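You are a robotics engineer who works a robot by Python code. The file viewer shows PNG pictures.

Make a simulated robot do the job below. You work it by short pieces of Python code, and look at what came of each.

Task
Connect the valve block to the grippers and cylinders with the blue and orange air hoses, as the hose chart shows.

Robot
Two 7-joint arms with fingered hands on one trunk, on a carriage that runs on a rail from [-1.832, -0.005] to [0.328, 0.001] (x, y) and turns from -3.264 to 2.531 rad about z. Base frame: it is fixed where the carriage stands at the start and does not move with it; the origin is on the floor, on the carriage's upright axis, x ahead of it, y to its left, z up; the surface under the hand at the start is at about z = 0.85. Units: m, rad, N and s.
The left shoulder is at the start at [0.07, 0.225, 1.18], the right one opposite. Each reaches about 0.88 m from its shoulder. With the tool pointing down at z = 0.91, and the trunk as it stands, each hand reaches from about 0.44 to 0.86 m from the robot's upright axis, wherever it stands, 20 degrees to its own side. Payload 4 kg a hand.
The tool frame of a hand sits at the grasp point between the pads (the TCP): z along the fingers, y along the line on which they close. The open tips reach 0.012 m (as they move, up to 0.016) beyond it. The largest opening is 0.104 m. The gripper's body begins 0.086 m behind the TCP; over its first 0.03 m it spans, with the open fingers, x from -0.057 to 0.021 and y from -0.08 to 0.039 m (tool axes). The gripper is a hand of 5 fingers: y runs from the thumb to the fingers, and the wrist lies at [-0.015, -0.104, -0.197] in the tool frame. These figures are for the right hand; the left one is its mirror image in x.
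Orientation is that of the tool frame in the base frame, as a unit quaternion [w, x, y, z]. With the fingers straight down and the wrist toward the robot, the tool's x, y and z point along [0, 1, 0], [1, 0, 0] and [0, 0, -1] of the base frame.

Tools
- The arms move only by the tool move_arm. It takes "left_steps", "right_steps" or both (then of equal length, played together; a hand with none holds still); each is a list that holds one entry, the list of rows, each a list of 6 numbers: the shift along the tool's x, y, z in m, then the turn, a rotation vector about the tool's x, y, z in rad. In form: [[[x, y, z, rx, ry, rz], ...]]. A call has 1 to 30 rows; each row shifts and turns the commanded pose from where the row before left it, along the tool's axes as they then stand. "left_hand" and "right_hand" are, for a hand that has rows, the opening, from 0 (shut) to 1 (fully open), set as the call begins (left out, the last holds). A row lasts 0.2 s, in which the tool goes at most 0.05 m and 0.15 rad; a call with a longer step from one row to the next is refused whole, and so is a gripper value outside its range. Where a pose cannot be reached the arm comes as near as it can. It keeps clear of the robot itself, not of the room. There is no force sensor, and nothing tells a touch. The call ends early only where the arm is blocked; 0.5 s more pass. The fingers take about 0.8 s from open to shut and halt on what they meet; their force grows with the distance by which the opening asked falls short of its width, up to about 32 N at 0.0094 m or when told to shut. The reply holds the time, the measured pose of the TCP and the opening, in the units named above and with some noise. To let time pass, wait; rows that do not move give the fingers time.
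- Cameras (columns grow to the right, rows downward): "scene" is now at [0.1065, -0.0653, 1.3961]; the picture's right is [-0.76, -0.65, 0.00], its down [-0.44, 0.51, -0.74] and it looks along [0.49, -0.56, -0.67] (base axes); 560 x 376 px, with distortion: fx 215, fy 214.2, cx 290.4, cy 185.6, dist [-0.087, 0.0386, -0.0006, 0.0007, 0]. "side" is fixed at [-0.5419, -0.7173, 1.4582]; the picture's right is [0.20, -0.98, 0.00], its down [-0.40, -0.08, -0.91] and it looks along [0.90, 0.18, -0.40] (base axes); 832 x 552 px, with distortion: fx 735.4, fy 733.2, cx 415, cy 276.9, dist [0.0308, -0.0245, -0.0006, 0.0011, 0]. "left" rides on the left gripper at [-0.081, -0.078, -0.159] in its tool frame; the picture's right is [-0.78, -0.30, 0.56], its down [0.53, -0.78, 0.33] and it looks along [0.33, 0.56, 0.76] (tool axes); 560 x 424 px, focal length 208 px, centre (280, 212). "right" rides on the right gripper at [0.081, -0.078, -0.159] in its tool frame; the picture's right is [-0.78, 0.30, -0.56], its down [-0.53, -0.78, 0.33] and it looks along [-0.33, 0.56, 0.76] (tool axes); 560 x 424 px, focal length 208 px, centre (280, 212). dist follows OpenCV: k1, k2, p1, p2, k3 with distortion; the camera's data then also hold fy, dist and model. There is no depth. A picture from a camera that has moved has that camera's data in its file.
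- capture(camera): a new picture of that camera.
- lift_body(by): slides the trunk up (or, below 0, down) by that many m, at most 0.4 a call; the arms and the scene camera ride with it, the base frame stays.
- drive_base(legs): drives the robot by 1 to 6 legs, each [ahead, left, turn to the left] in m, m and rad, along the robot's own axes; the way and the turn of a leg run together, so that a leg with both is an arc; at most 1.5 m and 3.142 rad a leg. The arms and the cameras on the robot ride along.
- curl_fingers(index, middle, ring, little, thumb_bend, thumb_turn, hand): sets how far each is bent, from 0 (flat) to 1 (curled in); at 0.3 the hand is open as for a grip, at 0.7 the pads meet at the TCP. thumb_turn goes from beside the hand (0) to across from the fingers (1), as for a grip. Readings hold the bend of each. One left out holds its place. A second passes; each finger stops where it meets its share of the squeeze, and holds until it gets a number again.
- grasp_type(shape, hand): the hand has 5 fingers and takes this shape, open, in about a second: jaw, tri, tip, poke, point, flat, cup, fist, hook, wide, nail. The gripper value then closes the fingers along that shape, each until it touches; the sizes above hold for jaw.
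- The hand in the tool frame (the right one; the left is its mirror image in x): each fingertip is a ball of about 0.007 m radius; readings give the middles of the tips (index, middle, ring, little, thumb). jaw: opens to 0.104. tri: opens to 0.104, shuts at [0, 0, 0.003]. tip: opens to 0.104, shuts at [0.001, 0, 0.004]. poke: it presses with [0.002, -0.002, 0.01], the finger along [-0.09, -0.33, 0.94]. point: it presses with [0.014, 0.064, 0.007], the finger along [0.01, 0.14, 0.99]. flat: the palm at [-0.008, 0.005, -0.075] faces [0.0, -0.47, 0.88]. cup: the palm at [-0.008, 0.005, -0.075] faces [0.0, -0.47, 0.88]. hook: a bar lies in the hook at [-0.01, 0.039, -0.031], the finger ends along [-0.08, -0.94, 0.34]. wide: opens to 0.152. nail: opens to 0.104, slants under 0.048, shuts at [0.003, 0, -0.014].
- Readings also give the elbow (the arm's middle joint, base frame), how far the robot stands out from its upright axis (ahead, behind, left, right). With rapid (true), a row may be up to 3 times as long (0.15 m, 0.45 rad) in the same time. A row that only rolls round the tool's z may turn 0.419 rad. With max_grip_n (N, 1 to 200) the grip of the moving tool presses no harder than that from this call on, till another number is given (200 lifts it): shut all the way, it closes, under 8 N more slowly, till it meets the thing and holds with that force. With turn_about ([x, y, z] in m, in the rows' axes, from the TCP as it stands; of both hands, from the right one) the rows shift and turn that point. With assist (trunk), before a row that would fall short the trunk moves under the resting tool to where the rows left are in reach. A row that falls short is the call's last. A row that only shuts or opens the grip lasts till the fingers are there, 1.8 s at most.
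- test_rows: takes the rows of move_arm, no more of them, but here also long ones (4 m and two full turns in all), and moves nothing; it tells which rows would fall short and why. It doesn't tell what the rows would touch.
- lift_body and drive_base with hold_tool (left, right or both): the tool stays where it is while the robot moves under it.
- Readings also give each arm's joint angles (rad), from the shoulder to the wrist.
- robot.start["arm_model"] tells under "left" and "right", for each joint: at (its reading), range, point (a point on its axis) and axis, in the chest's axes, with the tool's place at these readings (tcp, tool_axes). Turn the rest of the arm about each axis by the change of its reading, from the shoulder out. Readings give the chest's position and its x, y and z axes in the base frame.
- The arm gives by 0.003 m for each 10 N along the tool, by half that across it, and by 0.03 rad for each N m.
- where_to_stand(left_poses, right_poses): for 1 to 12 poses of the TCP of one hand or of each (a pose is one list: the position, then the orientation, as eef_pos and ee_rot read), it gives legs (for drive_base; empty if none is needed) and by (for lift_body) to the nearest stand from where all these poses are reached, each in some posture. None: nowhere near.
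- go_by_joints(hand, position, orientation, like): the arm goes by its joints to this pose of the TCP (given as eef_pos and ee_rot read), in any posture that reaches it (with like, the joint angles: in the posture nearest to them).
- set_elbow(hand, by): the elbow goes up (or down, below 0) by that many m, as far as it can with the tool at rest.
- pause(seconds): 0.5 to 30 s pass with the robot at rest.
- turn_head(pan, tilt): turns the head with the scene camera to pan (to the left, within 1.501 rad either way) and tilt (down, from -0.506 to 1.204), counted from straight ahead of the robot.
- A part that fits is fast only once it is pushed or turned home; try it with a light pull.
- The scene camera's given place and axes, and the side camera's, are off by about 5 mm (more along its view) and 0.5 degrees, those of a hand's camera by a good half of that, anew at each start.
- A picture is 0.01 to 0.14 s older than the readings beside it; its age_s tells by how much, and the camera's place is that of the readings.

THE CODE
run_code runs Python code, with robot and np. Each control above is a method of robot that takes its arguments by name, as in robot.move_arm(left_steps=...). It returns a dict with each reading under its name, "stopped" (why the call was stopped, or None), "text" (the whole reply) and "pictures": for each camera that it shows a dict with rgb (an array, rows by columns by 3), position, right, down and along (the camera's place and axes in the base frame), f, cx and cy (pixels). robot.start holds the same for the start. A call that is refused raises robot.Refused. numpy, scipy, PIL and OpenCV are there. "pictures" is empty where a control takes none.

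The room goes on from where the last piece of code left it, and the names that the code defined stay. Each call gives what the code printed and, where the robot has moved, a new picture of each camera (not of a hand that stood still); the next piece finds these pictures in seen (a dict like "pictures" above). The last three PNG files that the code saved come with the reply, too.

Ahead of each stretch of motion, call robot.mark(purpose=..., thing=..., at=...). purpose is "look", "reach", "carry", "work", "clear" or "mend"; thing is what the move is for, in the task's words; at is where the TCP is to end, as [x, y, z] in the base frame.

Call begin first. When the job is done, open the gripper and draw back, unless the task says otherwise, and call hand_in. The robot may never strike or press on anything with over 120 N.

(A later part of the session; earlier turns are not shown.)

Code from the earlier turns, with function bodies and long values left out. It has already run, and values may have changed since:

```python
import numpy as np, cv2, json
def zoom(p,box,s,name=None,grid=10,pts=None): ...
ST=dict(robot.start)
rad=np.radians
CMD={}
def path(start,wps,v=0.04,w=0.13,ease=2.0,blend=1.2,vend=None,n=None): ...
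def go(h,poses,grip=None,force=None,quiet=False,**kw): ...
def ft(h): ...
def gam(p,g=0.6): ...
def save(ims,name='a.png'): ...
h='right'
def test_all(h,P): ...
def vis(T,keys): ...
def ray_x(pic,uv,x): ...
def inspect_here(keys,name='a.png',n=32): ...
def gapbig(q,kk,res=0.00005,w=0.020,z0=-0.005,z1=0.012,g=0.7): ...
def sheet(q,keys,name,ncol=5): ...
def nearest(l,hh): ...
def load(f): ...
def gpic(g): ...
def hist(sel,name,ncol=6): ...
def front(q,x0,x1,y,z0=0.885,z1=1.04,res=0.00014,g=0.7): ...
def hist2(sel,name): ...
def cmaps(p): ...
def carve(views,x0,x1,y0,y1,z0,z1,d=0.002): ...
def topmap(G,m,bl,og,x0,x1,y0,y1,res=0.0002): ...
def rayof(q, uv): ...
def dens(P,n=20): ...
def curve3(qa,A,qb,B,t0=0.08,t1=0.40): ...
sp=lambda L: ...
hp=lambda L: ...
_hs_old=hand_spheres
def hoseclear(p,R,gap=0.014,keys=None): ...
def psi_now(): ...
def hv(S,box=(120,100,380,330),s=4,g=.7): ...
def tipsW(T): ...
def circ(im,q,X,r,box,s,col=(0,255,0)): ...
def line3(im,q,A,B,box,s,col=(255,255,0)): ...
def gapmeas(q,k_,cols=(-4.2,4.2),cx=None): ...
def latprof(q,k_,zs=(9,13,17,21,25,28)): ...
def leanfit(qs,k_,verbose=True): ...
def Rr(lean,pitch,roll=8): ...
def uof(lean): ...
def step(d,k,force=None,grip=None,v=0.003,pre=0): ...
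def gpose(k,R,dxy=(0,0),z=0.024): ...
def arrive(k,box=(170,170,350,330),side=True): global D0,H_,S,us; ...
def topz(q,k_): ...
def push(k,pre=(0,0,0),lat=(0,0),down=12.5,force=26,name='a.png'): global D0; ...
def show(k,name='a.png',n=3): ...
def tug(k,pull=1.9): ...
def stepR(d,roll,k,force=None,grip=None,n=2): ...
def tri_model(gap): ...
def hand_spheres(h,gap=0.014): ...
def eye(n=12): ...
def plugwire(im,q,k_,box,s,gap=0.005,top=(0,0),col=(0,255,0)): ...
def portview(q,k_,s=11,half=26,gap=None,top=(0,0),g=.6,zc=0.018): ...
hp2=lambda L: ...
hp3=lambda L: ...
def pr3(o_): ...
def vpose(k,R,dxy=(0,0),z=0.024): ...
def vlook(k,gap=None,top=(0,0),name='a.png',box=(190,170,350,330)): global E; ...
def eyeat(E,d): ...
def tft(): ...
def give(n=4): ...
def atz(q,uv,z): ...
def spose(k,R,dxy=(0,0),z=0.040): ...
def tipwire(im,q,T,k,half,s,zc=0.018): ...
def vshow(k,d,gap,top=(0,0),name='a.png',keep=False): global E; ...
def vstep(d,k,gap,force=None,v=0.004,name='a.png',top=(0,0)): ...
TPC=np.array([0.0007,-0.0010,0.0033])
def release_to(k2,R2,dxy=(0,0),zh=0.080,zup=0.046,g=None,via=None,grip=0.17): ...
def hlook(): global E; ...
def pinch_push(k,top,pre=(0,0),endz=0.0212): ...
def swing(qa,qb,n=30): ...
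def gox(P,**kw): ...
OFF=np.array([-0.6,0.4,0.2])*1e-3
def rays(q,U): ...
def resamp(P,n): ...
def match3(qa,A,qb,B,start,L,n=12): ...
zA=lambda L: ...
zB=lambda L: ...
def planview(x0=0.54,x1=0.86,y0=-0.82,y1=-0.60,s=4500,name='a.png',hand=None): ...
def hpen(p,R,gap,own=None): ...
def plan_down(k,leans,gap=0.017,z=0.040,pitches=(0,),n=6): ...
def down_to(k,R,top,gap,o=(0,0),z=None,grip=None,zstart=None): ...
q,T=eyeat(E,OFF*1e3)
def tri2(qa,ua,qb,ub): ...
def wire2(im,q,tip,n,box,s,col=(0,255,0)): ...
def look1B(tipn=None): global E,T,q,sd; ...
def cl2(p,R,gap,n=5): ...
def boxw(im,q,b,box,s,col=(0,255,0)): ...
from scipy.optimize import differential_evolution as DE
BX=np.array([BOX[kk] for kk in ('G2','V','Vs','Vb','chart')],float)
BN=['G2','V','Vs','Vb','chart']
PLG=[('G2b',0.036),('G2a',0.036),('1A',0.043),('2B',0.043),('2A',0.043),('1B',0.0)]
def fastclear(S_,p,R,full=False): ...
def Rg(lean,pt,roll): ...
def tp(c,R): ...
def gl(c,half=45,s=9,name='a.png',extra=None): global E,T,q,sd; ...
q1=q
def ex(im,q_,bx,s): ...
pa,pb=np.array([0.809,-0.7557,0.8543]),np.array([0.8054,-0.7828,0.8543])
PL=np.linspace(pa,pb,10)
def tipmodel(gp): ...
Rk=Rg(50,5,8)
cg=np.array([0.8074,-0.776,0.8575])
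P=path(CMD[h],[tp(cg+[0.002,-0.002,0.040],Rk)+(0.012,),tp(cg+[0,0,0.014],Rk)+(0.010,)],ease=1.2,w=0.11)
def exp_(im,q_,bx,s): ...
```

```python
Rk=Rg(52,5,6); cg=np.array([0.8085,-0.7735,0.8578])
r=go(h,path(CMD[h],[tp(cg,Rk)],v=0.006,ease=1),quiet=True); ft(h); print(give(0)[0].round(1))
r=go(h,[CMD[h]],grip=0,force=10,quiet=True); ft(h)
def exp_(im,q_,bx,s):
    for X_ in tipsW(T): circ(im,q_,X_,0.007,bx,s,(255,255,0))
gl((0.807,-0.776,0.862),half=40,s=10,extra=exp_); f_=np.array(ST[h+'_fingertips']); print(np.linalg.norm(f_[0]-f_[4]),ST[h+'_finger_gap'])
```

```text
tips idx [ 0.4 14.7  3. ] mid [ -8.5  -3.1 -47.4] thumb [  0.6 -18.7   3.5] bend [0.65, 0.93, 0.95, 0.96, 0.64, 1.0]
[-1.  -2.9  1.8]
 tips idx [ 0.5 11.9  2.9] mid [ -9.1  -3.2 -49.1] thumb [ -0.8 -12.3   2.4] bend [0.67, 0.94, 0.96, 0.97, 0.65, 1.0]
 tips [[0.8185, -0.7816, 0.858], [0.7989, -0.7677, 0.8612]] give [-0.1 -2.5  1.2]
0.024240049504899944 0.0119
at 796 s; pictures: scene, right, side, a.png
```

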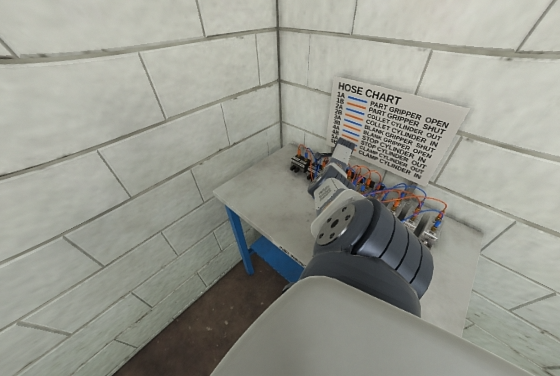

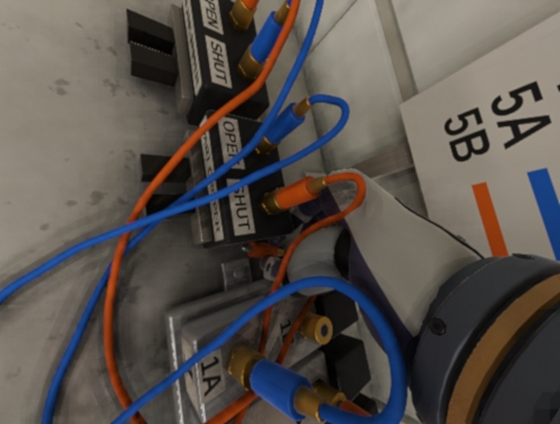

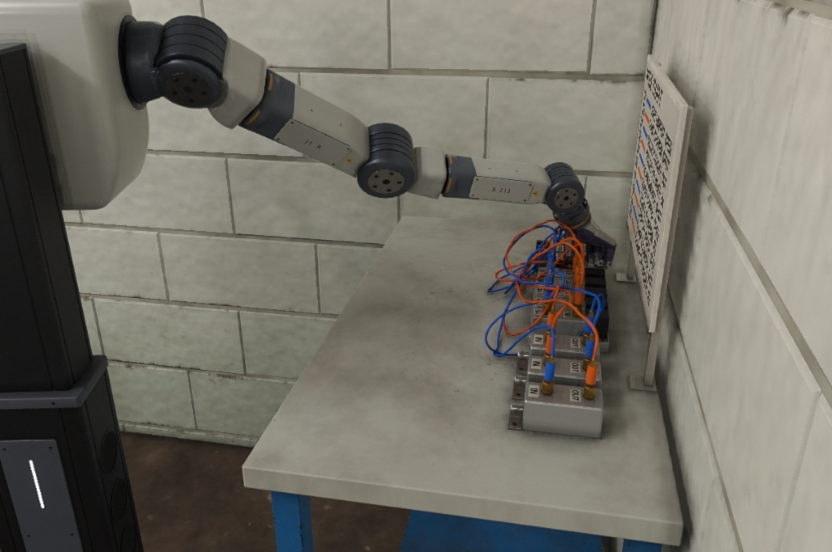

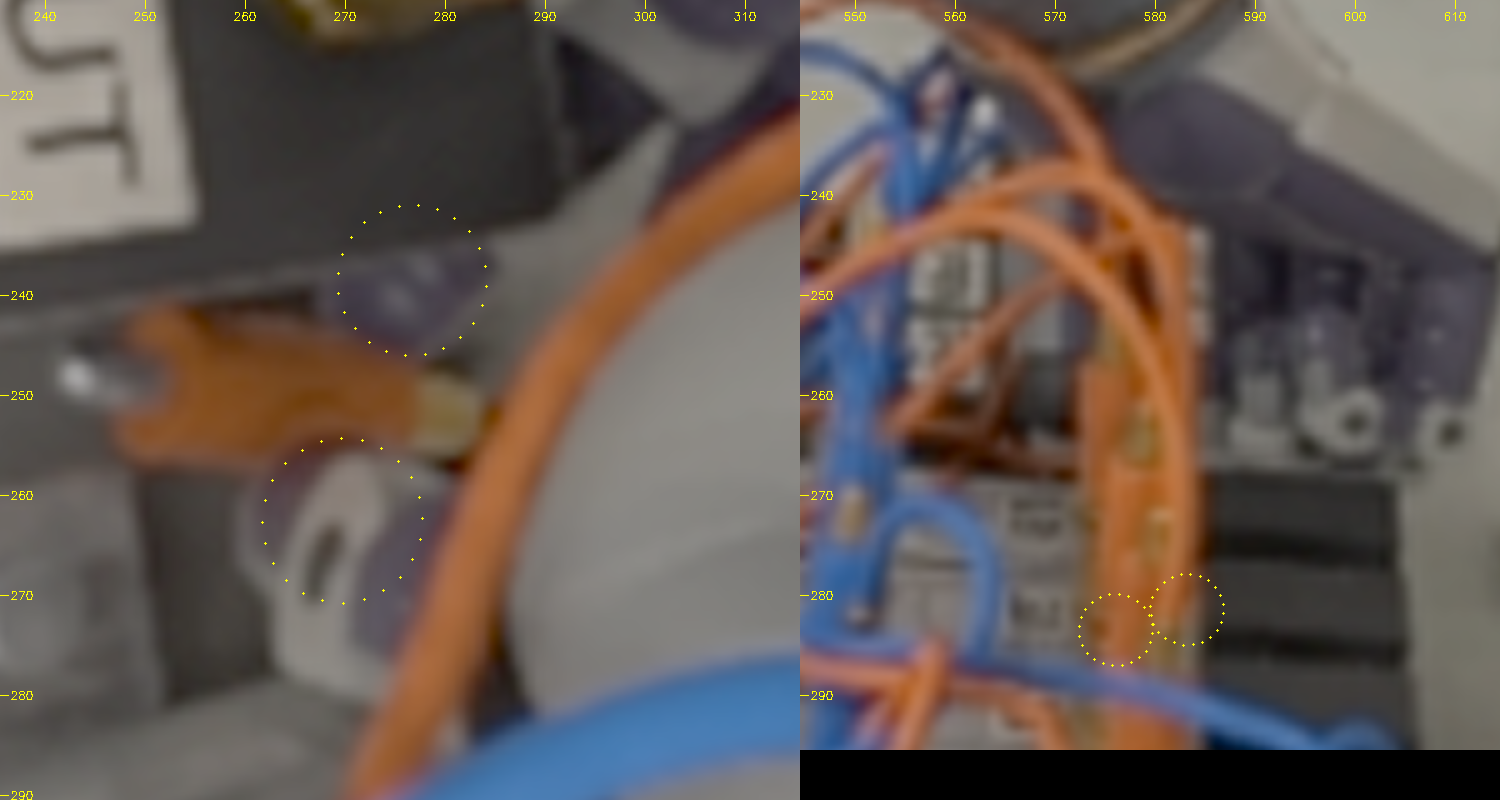

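```python
robot.mark(purpose='mend',thing='fallen 1B plug: lift it out and stand it upright in the fingers',at=[0.797,-0.797,0.925])
Rk2=Rg(12,3,0)
P=path(CMD[h],[tp(cg+[0,-0.004,0.010],Rk)+(0.005,),tp((0.809,-0.788,0.900),Rg(48,5,4))+(0.009,),tp((0.800,-0.796,0.925),Rk2)+(0.010,)],ease=1.2,w=0.11)
S_,names=tipmodel(0.010); print([round(fastclear(S_,a+OFF,b)*1e3,1) for a,b in P])
r=gox(P); ft(h); f_=np.array(ST[h+'_fingertips']); print(np.linalg.norm(f_[0]-f_[4]),ST[h+'_finger_gap'])
gl((0.80,-0.796,0.922),half=45,s=9,extra=exp_)
```

```text
[np.float64(1.0), np.float64(4.1), np.float64(4.3), np.float64(5.3), np.float64(7.6), np.float64(7.8), np.float64(6.8), np.float64(7.8), np.float64(9.3), np.float64(11.5), np.float64(13.2), np.float64(13.8), np.float64(13.8)]
t=799.6 right at [ 0.7993 -0.7989  0.9282] meas-cmd [-0.9931 -1.4124  0.0679] [-0.11 -0.36 -0.05] fk-cmd [ 0.6 -1.  -0.8] gap 0.0001 q [0.744, 0.719, 1.491, 0.824, -0.803, -0.946, 0.11] elbow [0.6663, -0.3918, 1.1323] chest z 1.312
 tips idx [1.6 4.8 3.5] mid [ -7.   -3.9 -50.3] thumb [-1.4 -7.2  3.6] bend [0.68, 0.95, 0.97, 0.98, 0.7, 1.0]
0.012369721096289924 0.0001
 tips [[0.8021, -0.8015, 0.9242], [0.7966, -0.7904, 0.9242]] give [ 0.4 -1.6 -0.6]
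at 801 s; pictures: scene, right, side, a.png
```

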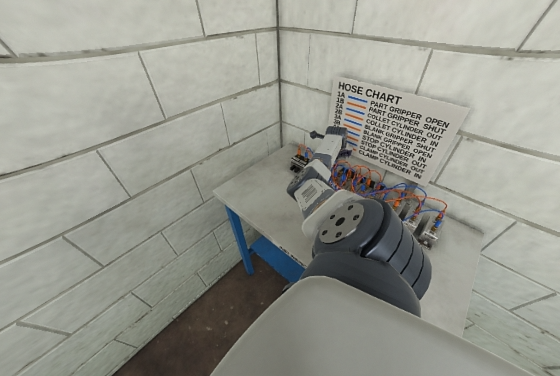

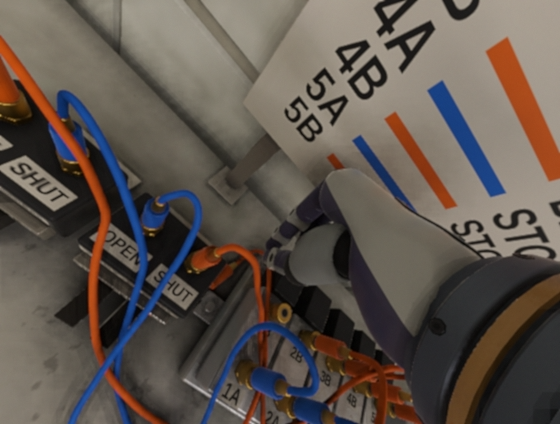

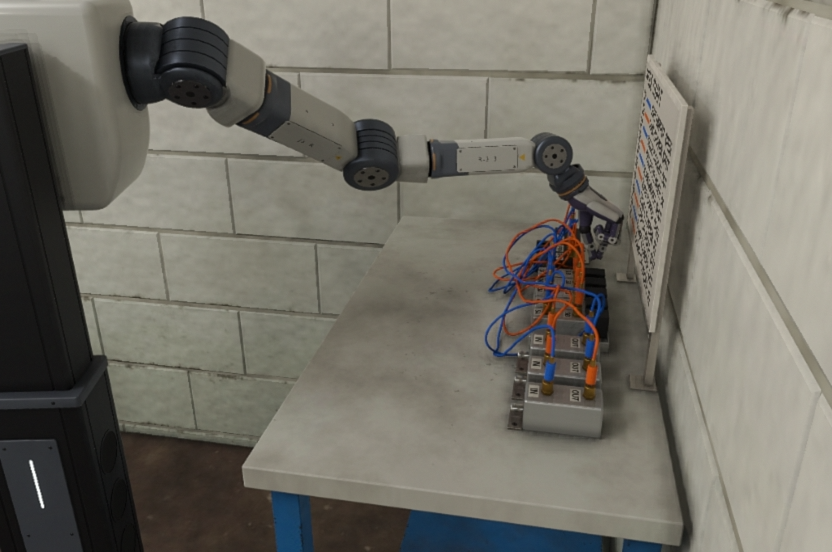

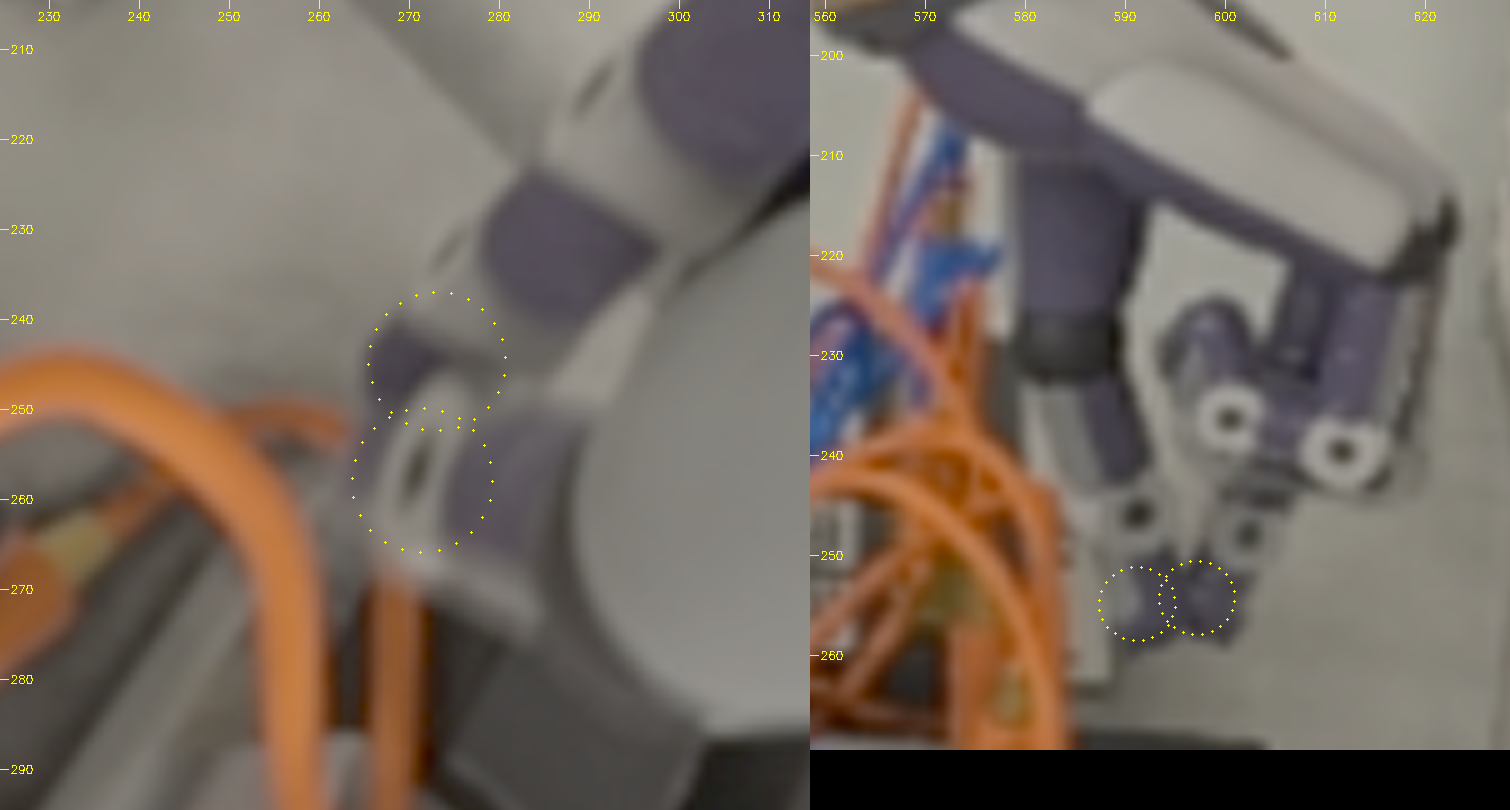

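```python
q3=q
bx=(190,215,310,375); i1=zoom(gam(q,.5),bx,7,grid=10); ex(i1,q,bx,7); save([i1],'a.png')
for nm,uv in (('tail end',(236,263)),('body rear',(229.5,268)),('front',(211,286)),('hose',(244,256)),('hose2',(255,250.5)),('U',(263,253)),('s1',(269,270)),('s2',(268,295)),('s3',(267,320))):
    print(nm,[atz(q,uv,z).round(4).tolist() for z in (0.852,0.8543,0.87,0.885,0.903)])
```

```text
tail end [[0.7992, -0.7937, 0.852], [0.7999, -0.7928, 0.8543], [0.8045, -0.7866, 0.87], [0.809, -0.7807, 0.885], [0.8143, -0.7737, 0.903]]
body rear [[0.802, -0.7844, 0.852], [0.8026, -0.7836, 0.8543], [0.8071, -0.7781, 0.87], [0.8113, -0.7728, 0.885], [0.8164, -0.7665, 0.903]]
front [[0.8066, -0.7577, 0.852], [0.8072, -0.7571, 0.8543], [0.8113, -0.7534, 0.87], [0.8153, -0.7499, 0.885], [0.82, -0.7457, 0.903]]
hose [[0.7963, -0.8066, 0.852], [0.797, -0.8056, 0.8543], [0.8018, -0.7985, 0.87], [0.8064, -0.7918, 0.885], [0.812, -0.7837, 0.903]]
hose2 [[0.7887, -0.8218, 0.852], [0.7895, -0.8207, 0.8543], [0.7948, -0.8126, 0.87], [0.7999, -0.8048, 0.885], [0.8061, -0.7955, 0.903]]
U [[0.7778, -0.827, 0.852], [0.7787, -0.8258, 0.8543], [0.7848, -0.8173, 0.87], [0.7906, -0.8092, 0.885], [0.7976, -0.7995, 0.903]]
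s1 [[0.7583, -0.8153, 0.852], [0.7594, -0.8142, 0.8543], [0.7669, -0.8066, 0.87], [0.774, -0.7993, 0.885], [0.7825, -0.7905, 0.903]]
s2 [[0.7426, -0.7903, 0.852], [0.7438, -0.7894, 0.8543], [0.7524, -0.7835, 0.87], [0.7605, -0.7779, 0.885], [0.7703, -0.7711, 0.903]]
s3 [[0.7282, -0.7674, 0.852], [0.7296, -0.7668, 0.8543], [0.7391, -0.7624, 0.87], [0.7482, -0.7583, 0.885], [0.7591, -0.7533, 0.903]]
at 801 s; pictures: a.png
```

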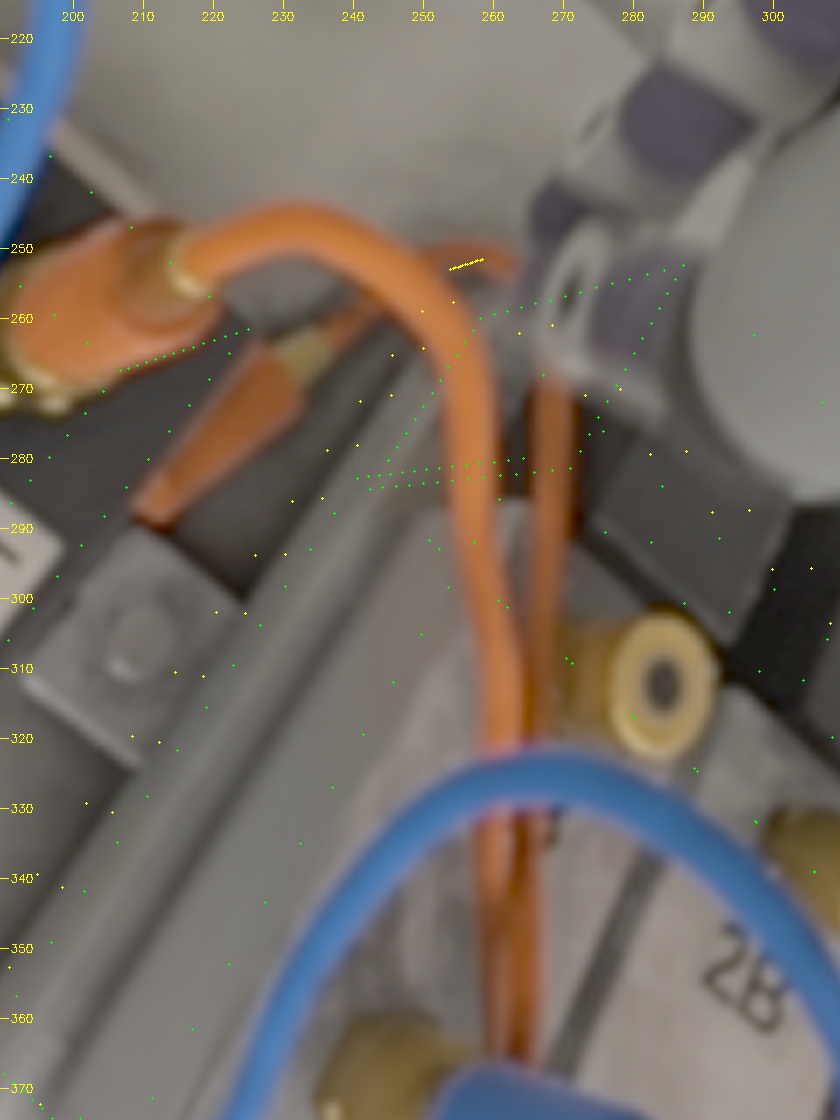

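```python
def nailmodel(gap):
    o=ST[h+'_shape']; ST[h+'_shape']='nail'; r=_hs_old(h,gap); ST[h+'_shape']=o; return r
SN,NN=nailmodel(0.022); NPC=np.array([0.0015,0,-0.0145])
print(atz(q,(226,185),0.852),atz(q,(208,178),0.852),atz(q,(238,205),0.852),atz(q,(245,190),0.852))
for c_ in ((0.803,-0.775),(0.82,-0.795),(0.825,-0.805),(0.835,-0.80),(0.835,-0.812),(0.845,-0.815)):
    c3=np.r_[c_,0.8555]
    def ob(x):
        R_=Rg(x[0],x[1],0); return -fastclear(SN,c3-R_@NPC,R_)
    r_=DE(ob,[(-40,110),(-8,25)],maxiter=30,popsize=12,seed=1,tol=1e-3); R_=Rg(r_.x[0],r_.x[1],0); o,ix=fastclear(SN,c3-R_@NPC,R_,True)
    print(c_,r_.x.round(),[(n_,round(float(a)*1e3,1),NN[i]) for a,n_,i in sorted(zip(o,BN+[a for a,b in PLG],ix))[:4]])
```

```text
[ 0.8708 -0.861   0.852 ] [ 0.8912 -0.8496  0.852 ] [ 0.8425 -0.8523  0.852 ] [ 0.8491 -0.8772  0.852 ]
(0.803, -0.775) [27. 17.] [('Vs', -8.5, 'little'), ('Vb', -7.7, 'thumb'), ('G2b', -7.7, 'palm'), ('V', -5.4, 'little')]
(0.82, -0.795) [43.  5.] [('Vs', 0.2, 'little'), ('1A', 0.2, 'wrist'), ('Vb', 0.2, 'thumb'), ('V', 1.2, 'thumb')]
(0.825, -0.805) [40.  5.] [('1A', 6.5, 'wrist'), ('Vs', 6.5, 'little'), ('Vb', 6.5, 'thumb'), ('V', 7.8, 'thumb')]
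(0.835, -0.8) [54.  2.] [('V', 9.5, 'thumb'), ('G2', 9.5, 'thumb'), ('Vb', 10.6, 'thumb'), ('G2b', 10.8, 'palm')]
(0.835, -0.812) [45. -2.] [('chart', 12.2, 'palm'), ('G2', 12.2, 'thumb'), ('V', 12.2, 'thumb'), ('Vb', 13.8, 'thumb')]
(0.845, -0.815) [43. -8.] [('G2', 10.5, 'thumb'), ('chart', 10.5, 'palm'), ('2B', 17.2, 'wrist'), ('V', 20.3, 'thumb')]
at 801 s; pictures: none, as the robot has not moved
```

```python
S_,names=tipmodel(0.007); c3=np.array([0.8042,-0.774,0.860])
for lean in (52,60,68):
    def ob(x):
        R_=Rg(lean,x[0],x[1]); return -fastclear(S_,c3-R_@TPC,R_)
    r_=DE(ob,[(-8,25),(0,6)],maxiter=30,popsize=10,seed=1,tol=1e-3); R_=Rg(lean,*r_.x); o,ix=fastclear(S_,c3-R_@TPC,R_,True)
    print(lean,r_.x.round(),[(n_,round(float(a)*1e3,1),names[i]) for a,n_,i in sorted(zip(o,BN+[a for a,b in PLG],ix))[:5]])
R_=Rg(52,5,6); o,ix=fastclear(tipmodel(0.011)[0],np.array([0.8085,-0.7735,0.8578])-R_@TPC,R_,True); print('last',[(n_,round(float(a)*1e3,1),names[i]) for a,n_,i in sorted(zip(o,BN+[a for a,b in PLG],ix))[:5]])
```

```text
52 [7. 6.] [('V', 0.5, 'thumb'), ('G2b', 0.5, 'palm'), ('Vs', 3.6, 'little'), ('Vb', 4.1, 'thumb'), ('G2', 6.1, 'index')]
60 [6. 6.] [('V', -1.9, 'thumb'), ('G2b', -1.9, 'palm'), ('Vb', 3.4, 'thumb'), ('G2', 3.8, 'index'), ('Vs', 5.0, 'little')]
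68 [5. 6.] [('V', -3.8, 'thumb'), ('G2b', -3.8, 'palm'), ('G2', 0.1, 'index'), ('Vb', 2.9, 'thumb'), ('Vs', 7.3, 'little')]
last [('G2b', -0.2, 'palm'), ('Vs', 2.2, 'little'), ('V', 2.9, 'thumb'), ('G2', 5.0, 'index'), ('Vb', 6.0, 'thumb')]
at 801 s; pictures: none, as the robot has not moved
```

```python
robot.mark(purpose='mend',thing='fallen 1B plug: slide it out of the narrow gap',at=[0.805,-0.776,0.863])
Rk=Rg(47,7,7); cg=np.array([0.8045,-0.7765,0.8603])
P=path(CMD[h],[tp(cg+[0.004,-0.005,0.045],Rk)+(0.012,),tp(cg+[0,0,0.010],Rk)+(0.012,),tp(cg,Rk)+(0.005,)],ease=1.2,w=0.12)
S_,names=tipmodel(0.008); print([round(float(fastclear(S_,a+OFF,b))*1e3,1) for a,b in P])
r=gox(P,grip=0.075,force=200); ft(h)
gl((0.807,-0.776,0.862),half=40,s=10,extra=exp_)
```

```text
[14.1, 14.6, 13.4, 12.4, 12.0, 12.4, 10.6, 6.6, 3.9, 3.0, 3.0, 2.6]
t=804.2 right at [ 0.8051 -0.7784  0.8642] meas-cmd [-0.8083 -0.3217  0.8847] [-0.17 -0.09 -0.07] fk-cmd [-1.  -1.2  2.3] gap 0.0074 q [0.616, 0.822, 1.539, 0.56, -0.44, -0.909, -0.553] elbow [0.6341, -0.4276, 1.1352] chest z 1.3128
 tips idx [ 0.8 11.4  3.7] mid [ -8.3  -4.5 -46.9] thumb [  0.2 -13.9   4.2] bend [0.66, 0.93, 0.95, 0.96, 0.68, 1.0]
 tips [[0.8134, -0.785, 0.8598], [0.7948, -0.768, 0.8624]] give [-0.3 -1.2  1.4]
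at 805 s; pictures: scene, right, side, a.png
```

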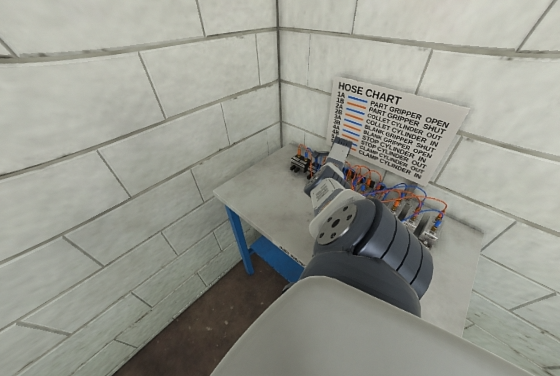

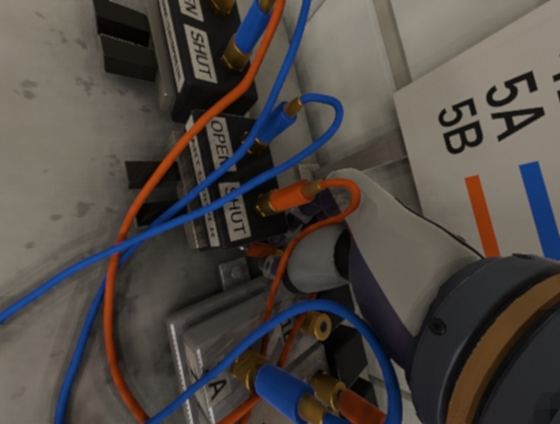

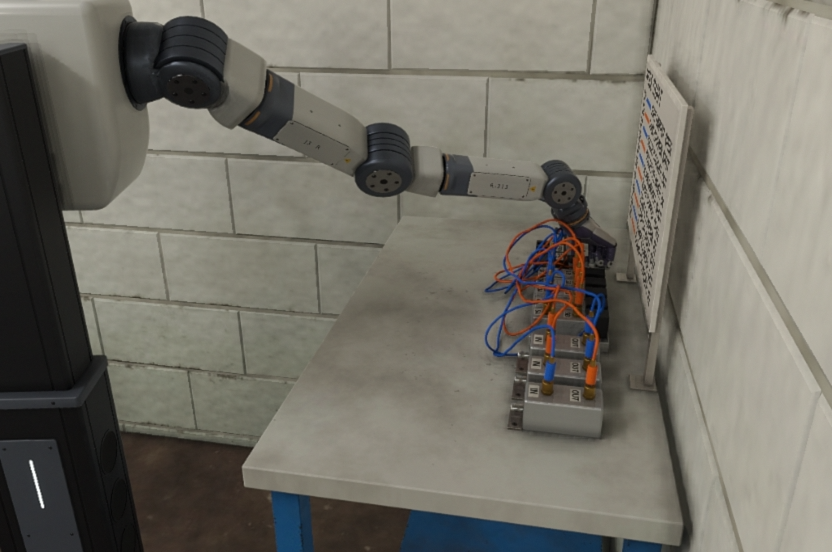

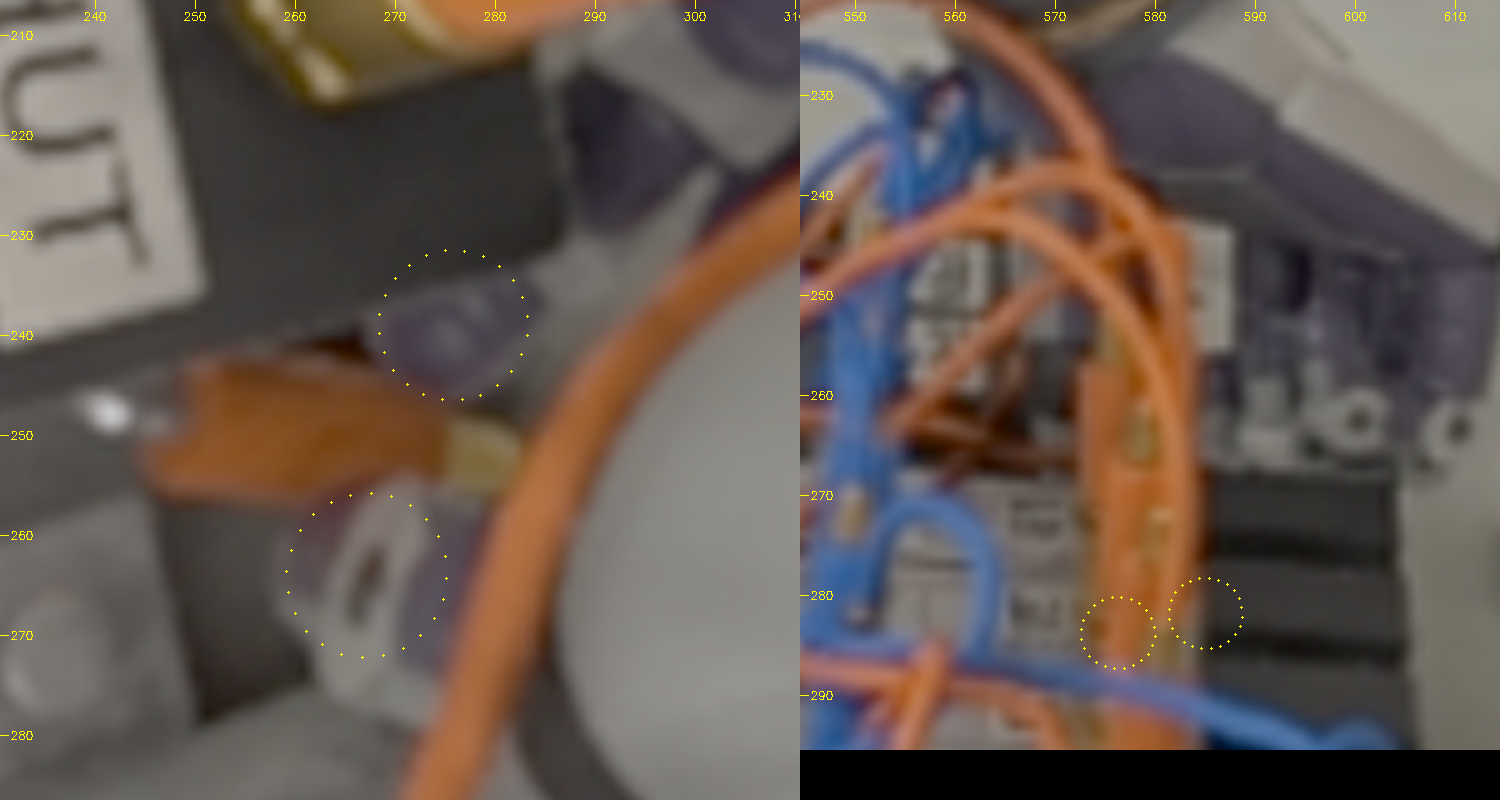

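```python
robot.mark(purpose='mend',thing='fallen 1B plug: slide it out of the narrow gap',at=[0.832,-0.806,0.863])
Rk=Rg(50,2,1); cd=np.array([0.831,-0.806,0.8595])
P=path(CMD[h],[tp((0.809,-0.796,0.860),Rg(48,6,6))+(0.005,),tp((0.819,-0.804,0.8597),Rg(50,4,3))+(0.005,),tp(cd,Rk)+(0.005,)],ease=1.2,w=0.12)
S_,names=tipmodel(0.011); print([round(float(fastclear(S_,a+OFF,b))*1e3,1) for a,b in P])
r=gox(P); ft(h)
gl((0.83,-0.80,0.862),half=45,s=9,extra=exp_)
```

```text
[2.3, 2.9, 3.6, 3.8, 4.6, 2.5, 0.9, -0.1, -0.3, -0.2, -0.2]
right hand would fall short: row 6, 8, 10 (row 6: the arm is stretched; short by 0.004 m and 0.017 rad; the last pose is in reach with the trunk moved by -0.05 m; with assist the robot looks for a place from which the rows are in reach)
right fingertips at the last pose, as now bent (base frame): [[0.841, -0.814, 0.858], [0.825, -0.811, 0.91], [0.813, -0.821, 0.919], [0.805, -0.83, 0.926], [0.822, -0.799, 0.859]]
 tips idx [ 0.8 11.4  3.7] mid [ -8.3  -4.5 -46.9] thumb [  0.2 -13.9   4.2] bend [0.66, 0.93, 0.95, 0.96, 0.68, 1.0]
 tips [[0.8134, -0.785, 0.8598], [0.7948, -0.768, 0.8624]] give [-0.3 -1.2  1.4]
at 805 s; pictures: scene, side, a.png
```

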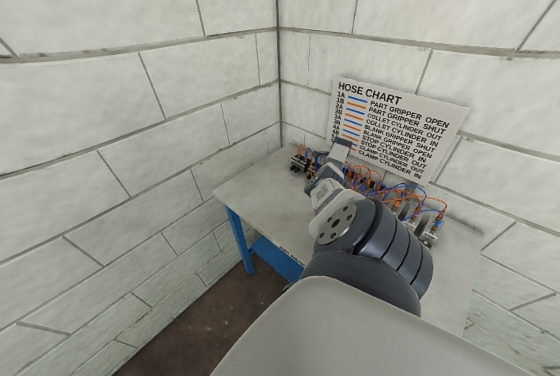

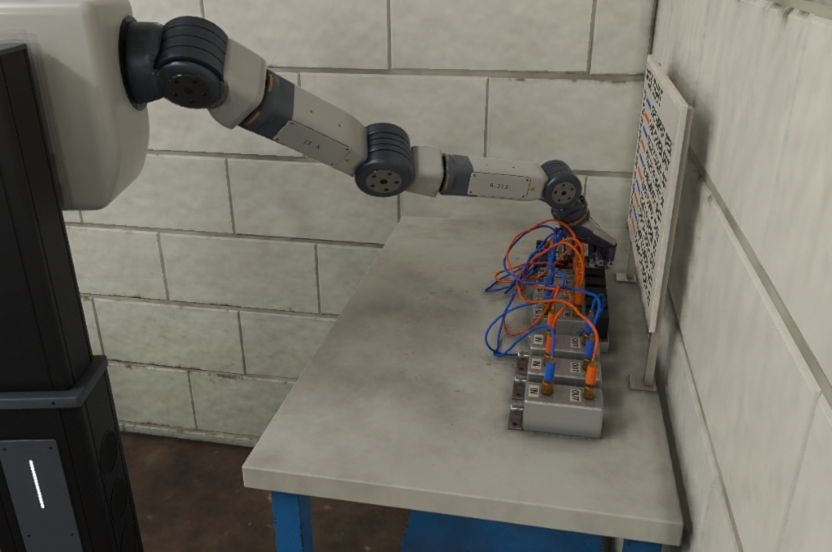

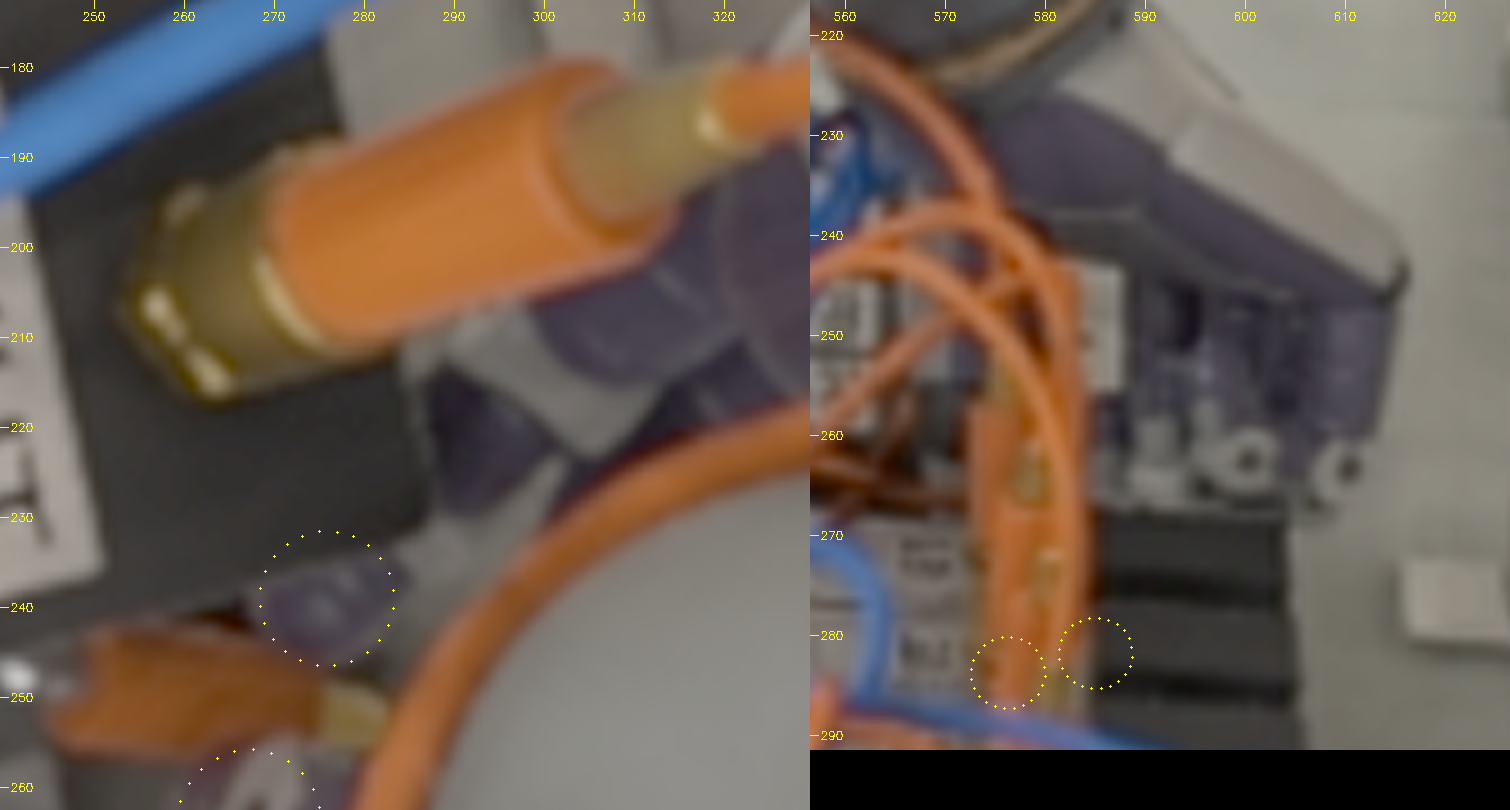

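```python
for c_,a_ in (((0.831,-0.806,0.8595),(50,2,1)),((0.828,-0.802,0.8565),(45,6,0)),((0.826,-0.803,0.8565),(40,8,0)),((0.822,-0.80,0.8565),(45,8,0)),((0.826,-0.80,0.8565),(35,8,0))):
    R_=Rg(*a_); o,ix=fastclear(S_,np.array(c_)-R_@TPC,R_,True); print(c_,a_,[(n_,round(float(a)*1e3,1),names[i]) for a,n_,i in sorted(zip(o,BN+[a for a,b in PLG],ix))[:4]])
    print('   ',test_all(h,path(CMD[h],[tp(c_,R_)],v=0.01))[:230])
```

```text
(0.831, -0.806, 0.8595) (50, 2, 1) [('chart', -0.2, 'palm'), ('G2', 11.2, 'thumb'), ('G2b', 20.3, 'palm'), ('Vs', 21.1, 'little')]
    right hand would fall short: row 4, 5 (row 4: the arm is stretched; short by 0.006 m and 0.017 rad; the last pose is in reach with the trunk moved by -0.05 m; with assist the robot looks for a place from which the rows are in reac
(0.828, -0.802, 0.8565) (45, 6, 0) [('G2', 4.6, 'thumb'), ('chart', 6.8, 'palm'), ('G2b', 8.6, 'palm'), ('Vs', 13.8, 'little')]
    every row is in reach
right fingertips at the last pose, as now bent (base frame): [[0.838, -0.811, 0.855], [0.824, -0.803, 0.907], [0.811, -0.812, 0.918], [0.802, -0.819, 0.925], [0.82, -0.794, 0.856]]
(0.826, -0.803, 0.8565) (40, 8, 0) [('G2', 2.8, 'thumb'), ('G2b', 6.3, 'palm'), ('chart', 8.3, 'palm'), ('Vs', 11.6, 'little')]
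    every row is in reach
right fingertips at the last pose, as now bent (base frame): [[0.835, -0.812, 0.855], [0.823, -0.803, 0.907], [0.81, -0.81, 0.918], [0.801, -0.816, 0.926], [0.818, -0.795, 0.856]]
(0.822, -0.8, 0.8565) (45, 8, 0) [('G2b', 6.3, 'palm'), ('G2', 6.6, 'thumb'), ('Vs', 9.3, 'little'), ('chart', 9.7, 'palm')]
    every row is in reach
right fingertips at the last pose, as now bent (base frame): [[0.832, -0.809, 0.855], [0.819, -0.8, 0.907], [0.807, -0.808, 0.918], [0.798, -0.815, 0.926], [0.814, -0.792, 0.856]]
(0.826, -0.8, 0.8565) (35, 8, 0) [('G2', -1.2, 'thumb'), ('G2b', 3.8, 'palm'), ('Vs', 10.1, 'little'), ('chart', 12.1, 'palm')]
    every row is in reach
right fingertips at the last pose, as now bent (base frame): [[0.834, -0.81, 0.856], [0.823, -0.799, 0.907], [0.809, -0.805, 0.919], [0.8, -0.811, 0.926], [0.819, -0.791, 0.856]]
at 805 s; pictures: scene, side
```

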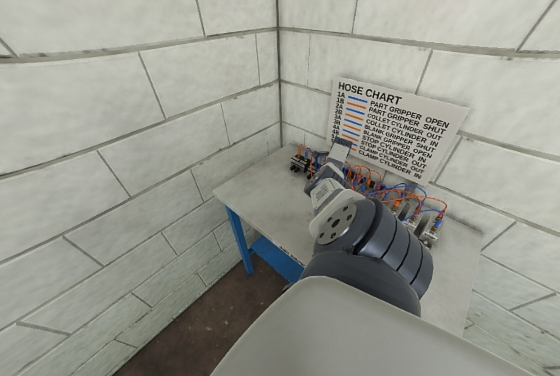

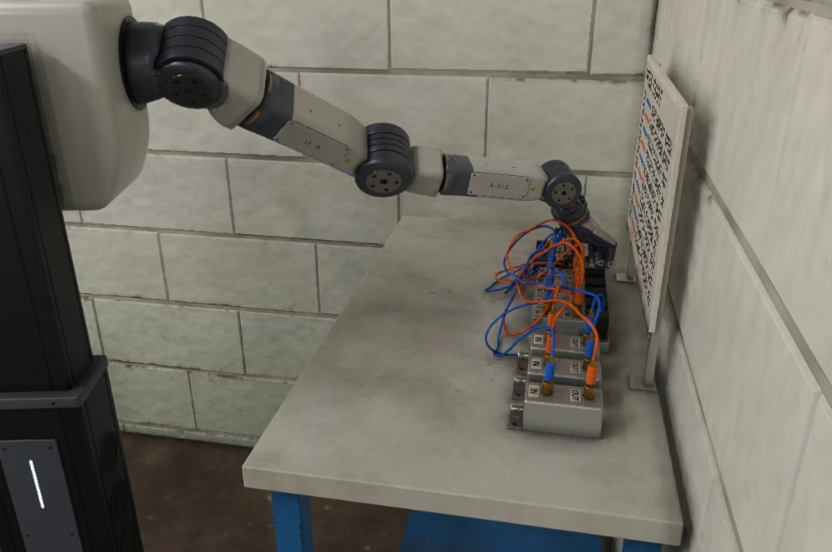

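```python
robot.mark(purpose='mend',thing='fallen 1B plug: slide it out of the narrow gap',at=[0.821,-0.802,0.863])
Rk=Rg(46,8,0); cd=np.array([0.8205,-0.802,0.8592])
P=path(CMD[h],[tp((0.809,-0.797,0.860),Rg(46,8,5))+(0.005,),tp(cd,Rk)+(0.004,)],ease=1.2,w=0.12)
print([round(float(fastclear(S_,a+OFF,b))*1e3,1) for a,b in P])
r=gox(P); ft(h)
gl((0.825,-0.80,0.862),half=45,s=9,extra=exp_)
```

```text
[2.3, 3.2, 4.1, 4.6, 5.3, 6.0, 6.2, 6.4, 6.4]
t=806.9 right at [ 0.8213 -0.8034  0.8654] meas-cmd [-0.3568 -0.1371  3.0347] [-0.04  0.21  0.13] fk-cmd [-0.8 -0.3  2. ] gap 0.0072 q [0.6, 0.895, 1.546, 0.389, -0.405, -0.705, -0.55] elbow [0.6233, -0.4437, 1.1473] chest z 1.3126
 tips idx [ 1.2 10.   4.2] mid [ -8.3  -4.5 -46.9] thumb [ -3.4 -13.6   3.4] bend [0.67, 0.93, 0.95, 0.96, 0.67, 1.0]
 tips [[0.8287, -0.8094, 0.8605], [0.8086, -0.7962, 0.862]] give [ 0.  -0.6  2.3]
at 808 s; pictures: scene, right, side, a.png
```

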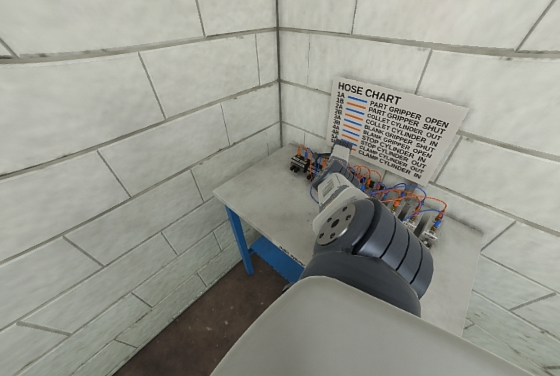

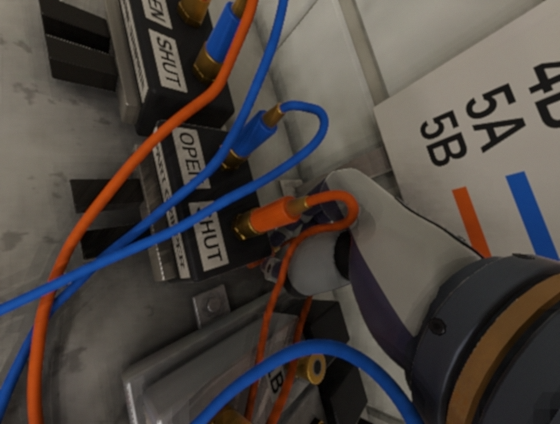

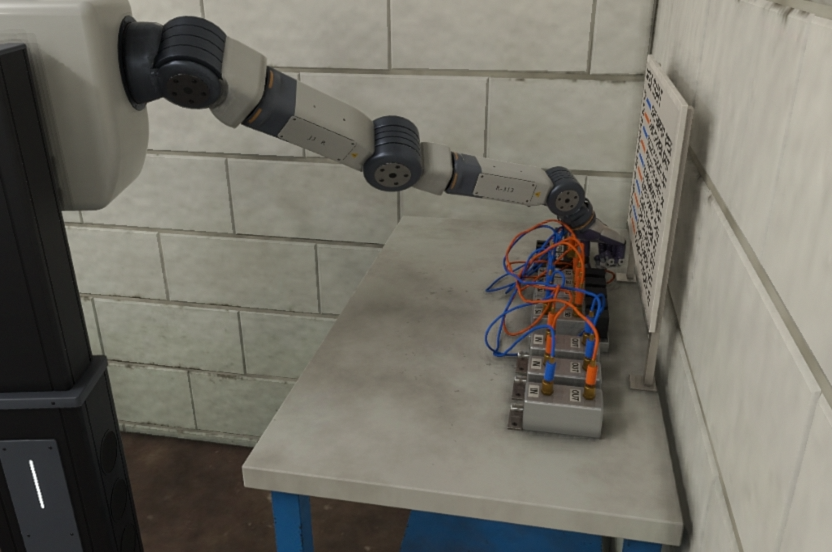

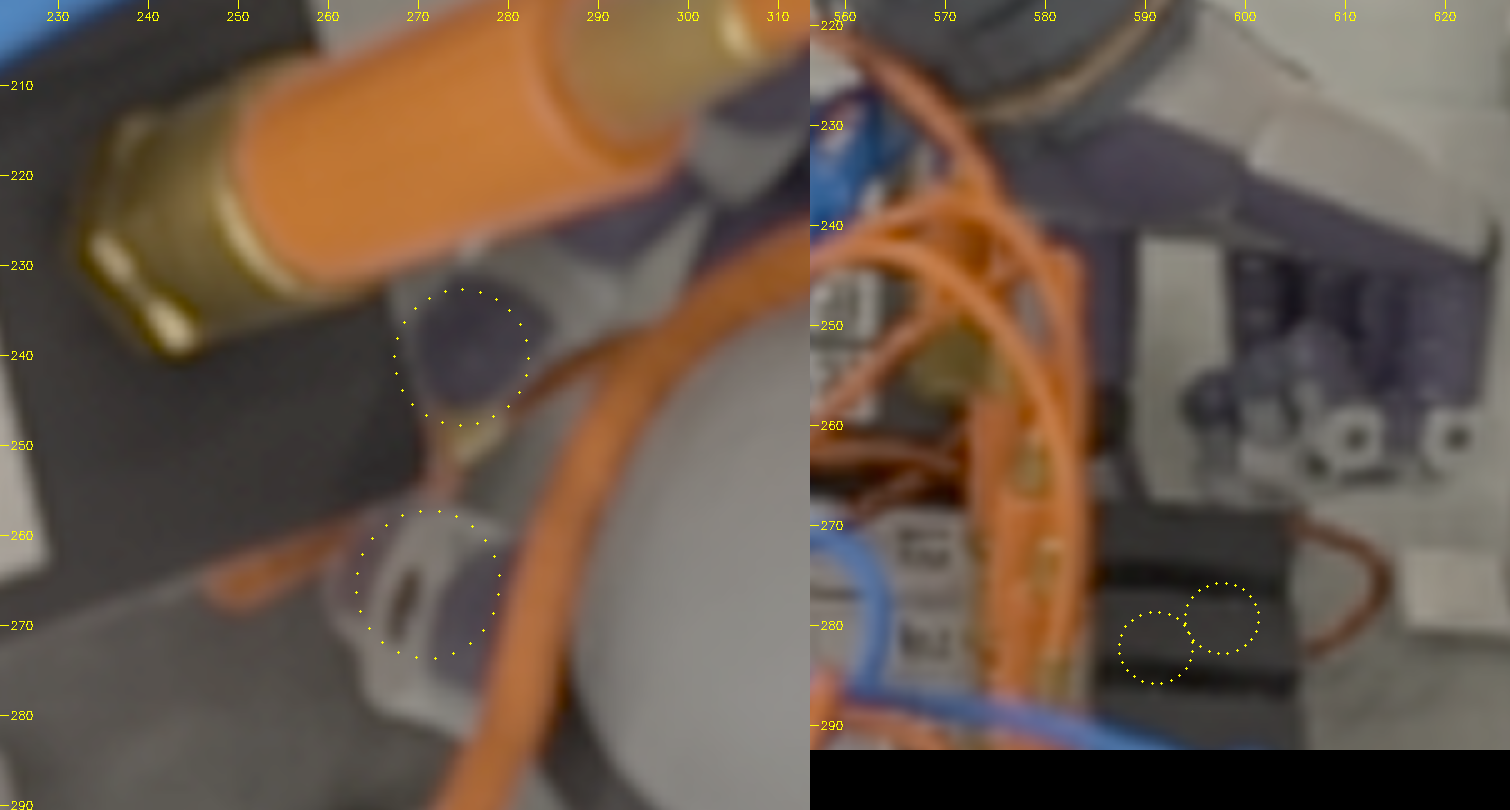

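```python
for nm,uv in (('tail end',(279.5,247)),('body rear',(272.5,250.5)),('front low edge',(250.5,268.5)),('front',(247,263)),('hose',(290,238.5)),('G2c',(270,256))):
    print(nm,[atz(q,uv,z).round(4).tolist() for z in (0.852,0.8543,0.86,0.8977)])
print(q['position'])
```

```text
tail end [[0.8205, -0.8206, 0.852], [0.8207, -0.8185, 0.8543], [0.8211, -0.8134, 0.86], [0.8243, -0.7795, 0.8977]]
body rear [[0.8195, -0.8106, 0.852], [0.8197, -0.8087, 0.8543], [0.8202, -0.8039, 0.86], [0.8236, -0.7724, 0.8977]]
front low edge [[0.8111, -0.7815, 0.852], [0.8115, -0.78, 0.8543], [0.8123, -0.7763, 0.86], [0.8176, -0.7517, 0.8977]]
front [[0.8166, -0.7794, 0.852], [0.8168, -0.778, 0.8543], [0.8174, -0.7743, 0.86], [0.8215, -0.7503, 0.8977]]
hose [[0.8254, -0.8383, 0.852], [0.8255, -0.8359, 0.8543], [0.8258, -0.8302, 0.86], [0.8277, -0.792, 0.8977]]
G2c [[0.8154, -0.8059, 0.852], [0.8156, -0.804, 0.8543], [0.8163, -0.7994, 0.86], [0.8206, -0.769, 0.8977]]
[ 0.8334 -0.6796  1.0087]
at 808 s; pictures: none, as the robot has not moved
```

```python
S_,names=tipmodel(0.018)
for a_ in ((60,10,0),(68,10,0),(68,12,2),(76,12,2),(76,14,0),(84,14,3),(90,14,4)):
    c_=(0.8188,-0.7985,0.856); R_=Rg(*a_); o,ix=fastclear(S_,np.array(c_)-R_@TPC,R_,True); print(a_,[(n_,round(float(a)*1e3,1),names[i]) for a,n_,i in sorted(zip(o,BN+[a for a,b in PLG],ix))[:4]])
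    print('   ',test_all(h,path(CMD[h],[tp(c_,R_)],v=0.01))[:130].split('\n')[0])
```

```text
(60, 10, 0) [('G2b', 4.3, 'palm'), ('V', 6.4, 'thumb'), ('Vs', 9.2, 'thumb'), ('Vb', 10.5, 'thumb')]
    every row is in reach
(68, 10, 0) [('V', 3.7, 'thumb'), ('G2b', 4.3, 'palm'), ('Vs', 5.4, 'thumb'), ('Vb', 9.3, 'thumb')]
    every row is in reach
(68, 12, 2) [('G2b', 0.4, 'palm'), ('V', 6.0, 'thumb'), ('Vs', 8.4, 'thumb'), ('Vb', 10.1, 'thumb')]
    every row is in reach
(76, 12, 2) [('G2b', 0.5, 'palm'), ('V', 3.7, 'thumb'), ('Vs', 5.3, 'thumb'), ('Vb', 9.1, 'thumb')]
    every row is in reach
(76, 14, 0) [('G2b', -1.7, 'palm'), ('V', 2.1, 'thumb'), ('Vs', 3.7, 'thumb'), ('Vb', 8.5, 'thumb')]
    every row is in reach
(84, 14, 3) [('G2b', -3.9, 'palm'), ('V', 3.2, 'thumb'), ('Vs', 4.3, 'thumb'), ('G2', 4.6, 'index')]
    right hand would fall short: row 6 (row 6: the arm is stretched; short by 0.002 m and 0.105 rad; the last pose is in reach with th
(90, 14, 4) [('G2b', -6.1, 'palm'), ('G2', 1.1, 'index'), ('V', 3.9, 'thumb'), ('Vs', 3.9, 'thumb')]
    right hand would fall short: row 5, 6 (row 5: joint 4 at its end (1 is at the shoulder); short by 0.001 m and 0.122 rad; the last
at 808 s; pictures: scene, side
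```

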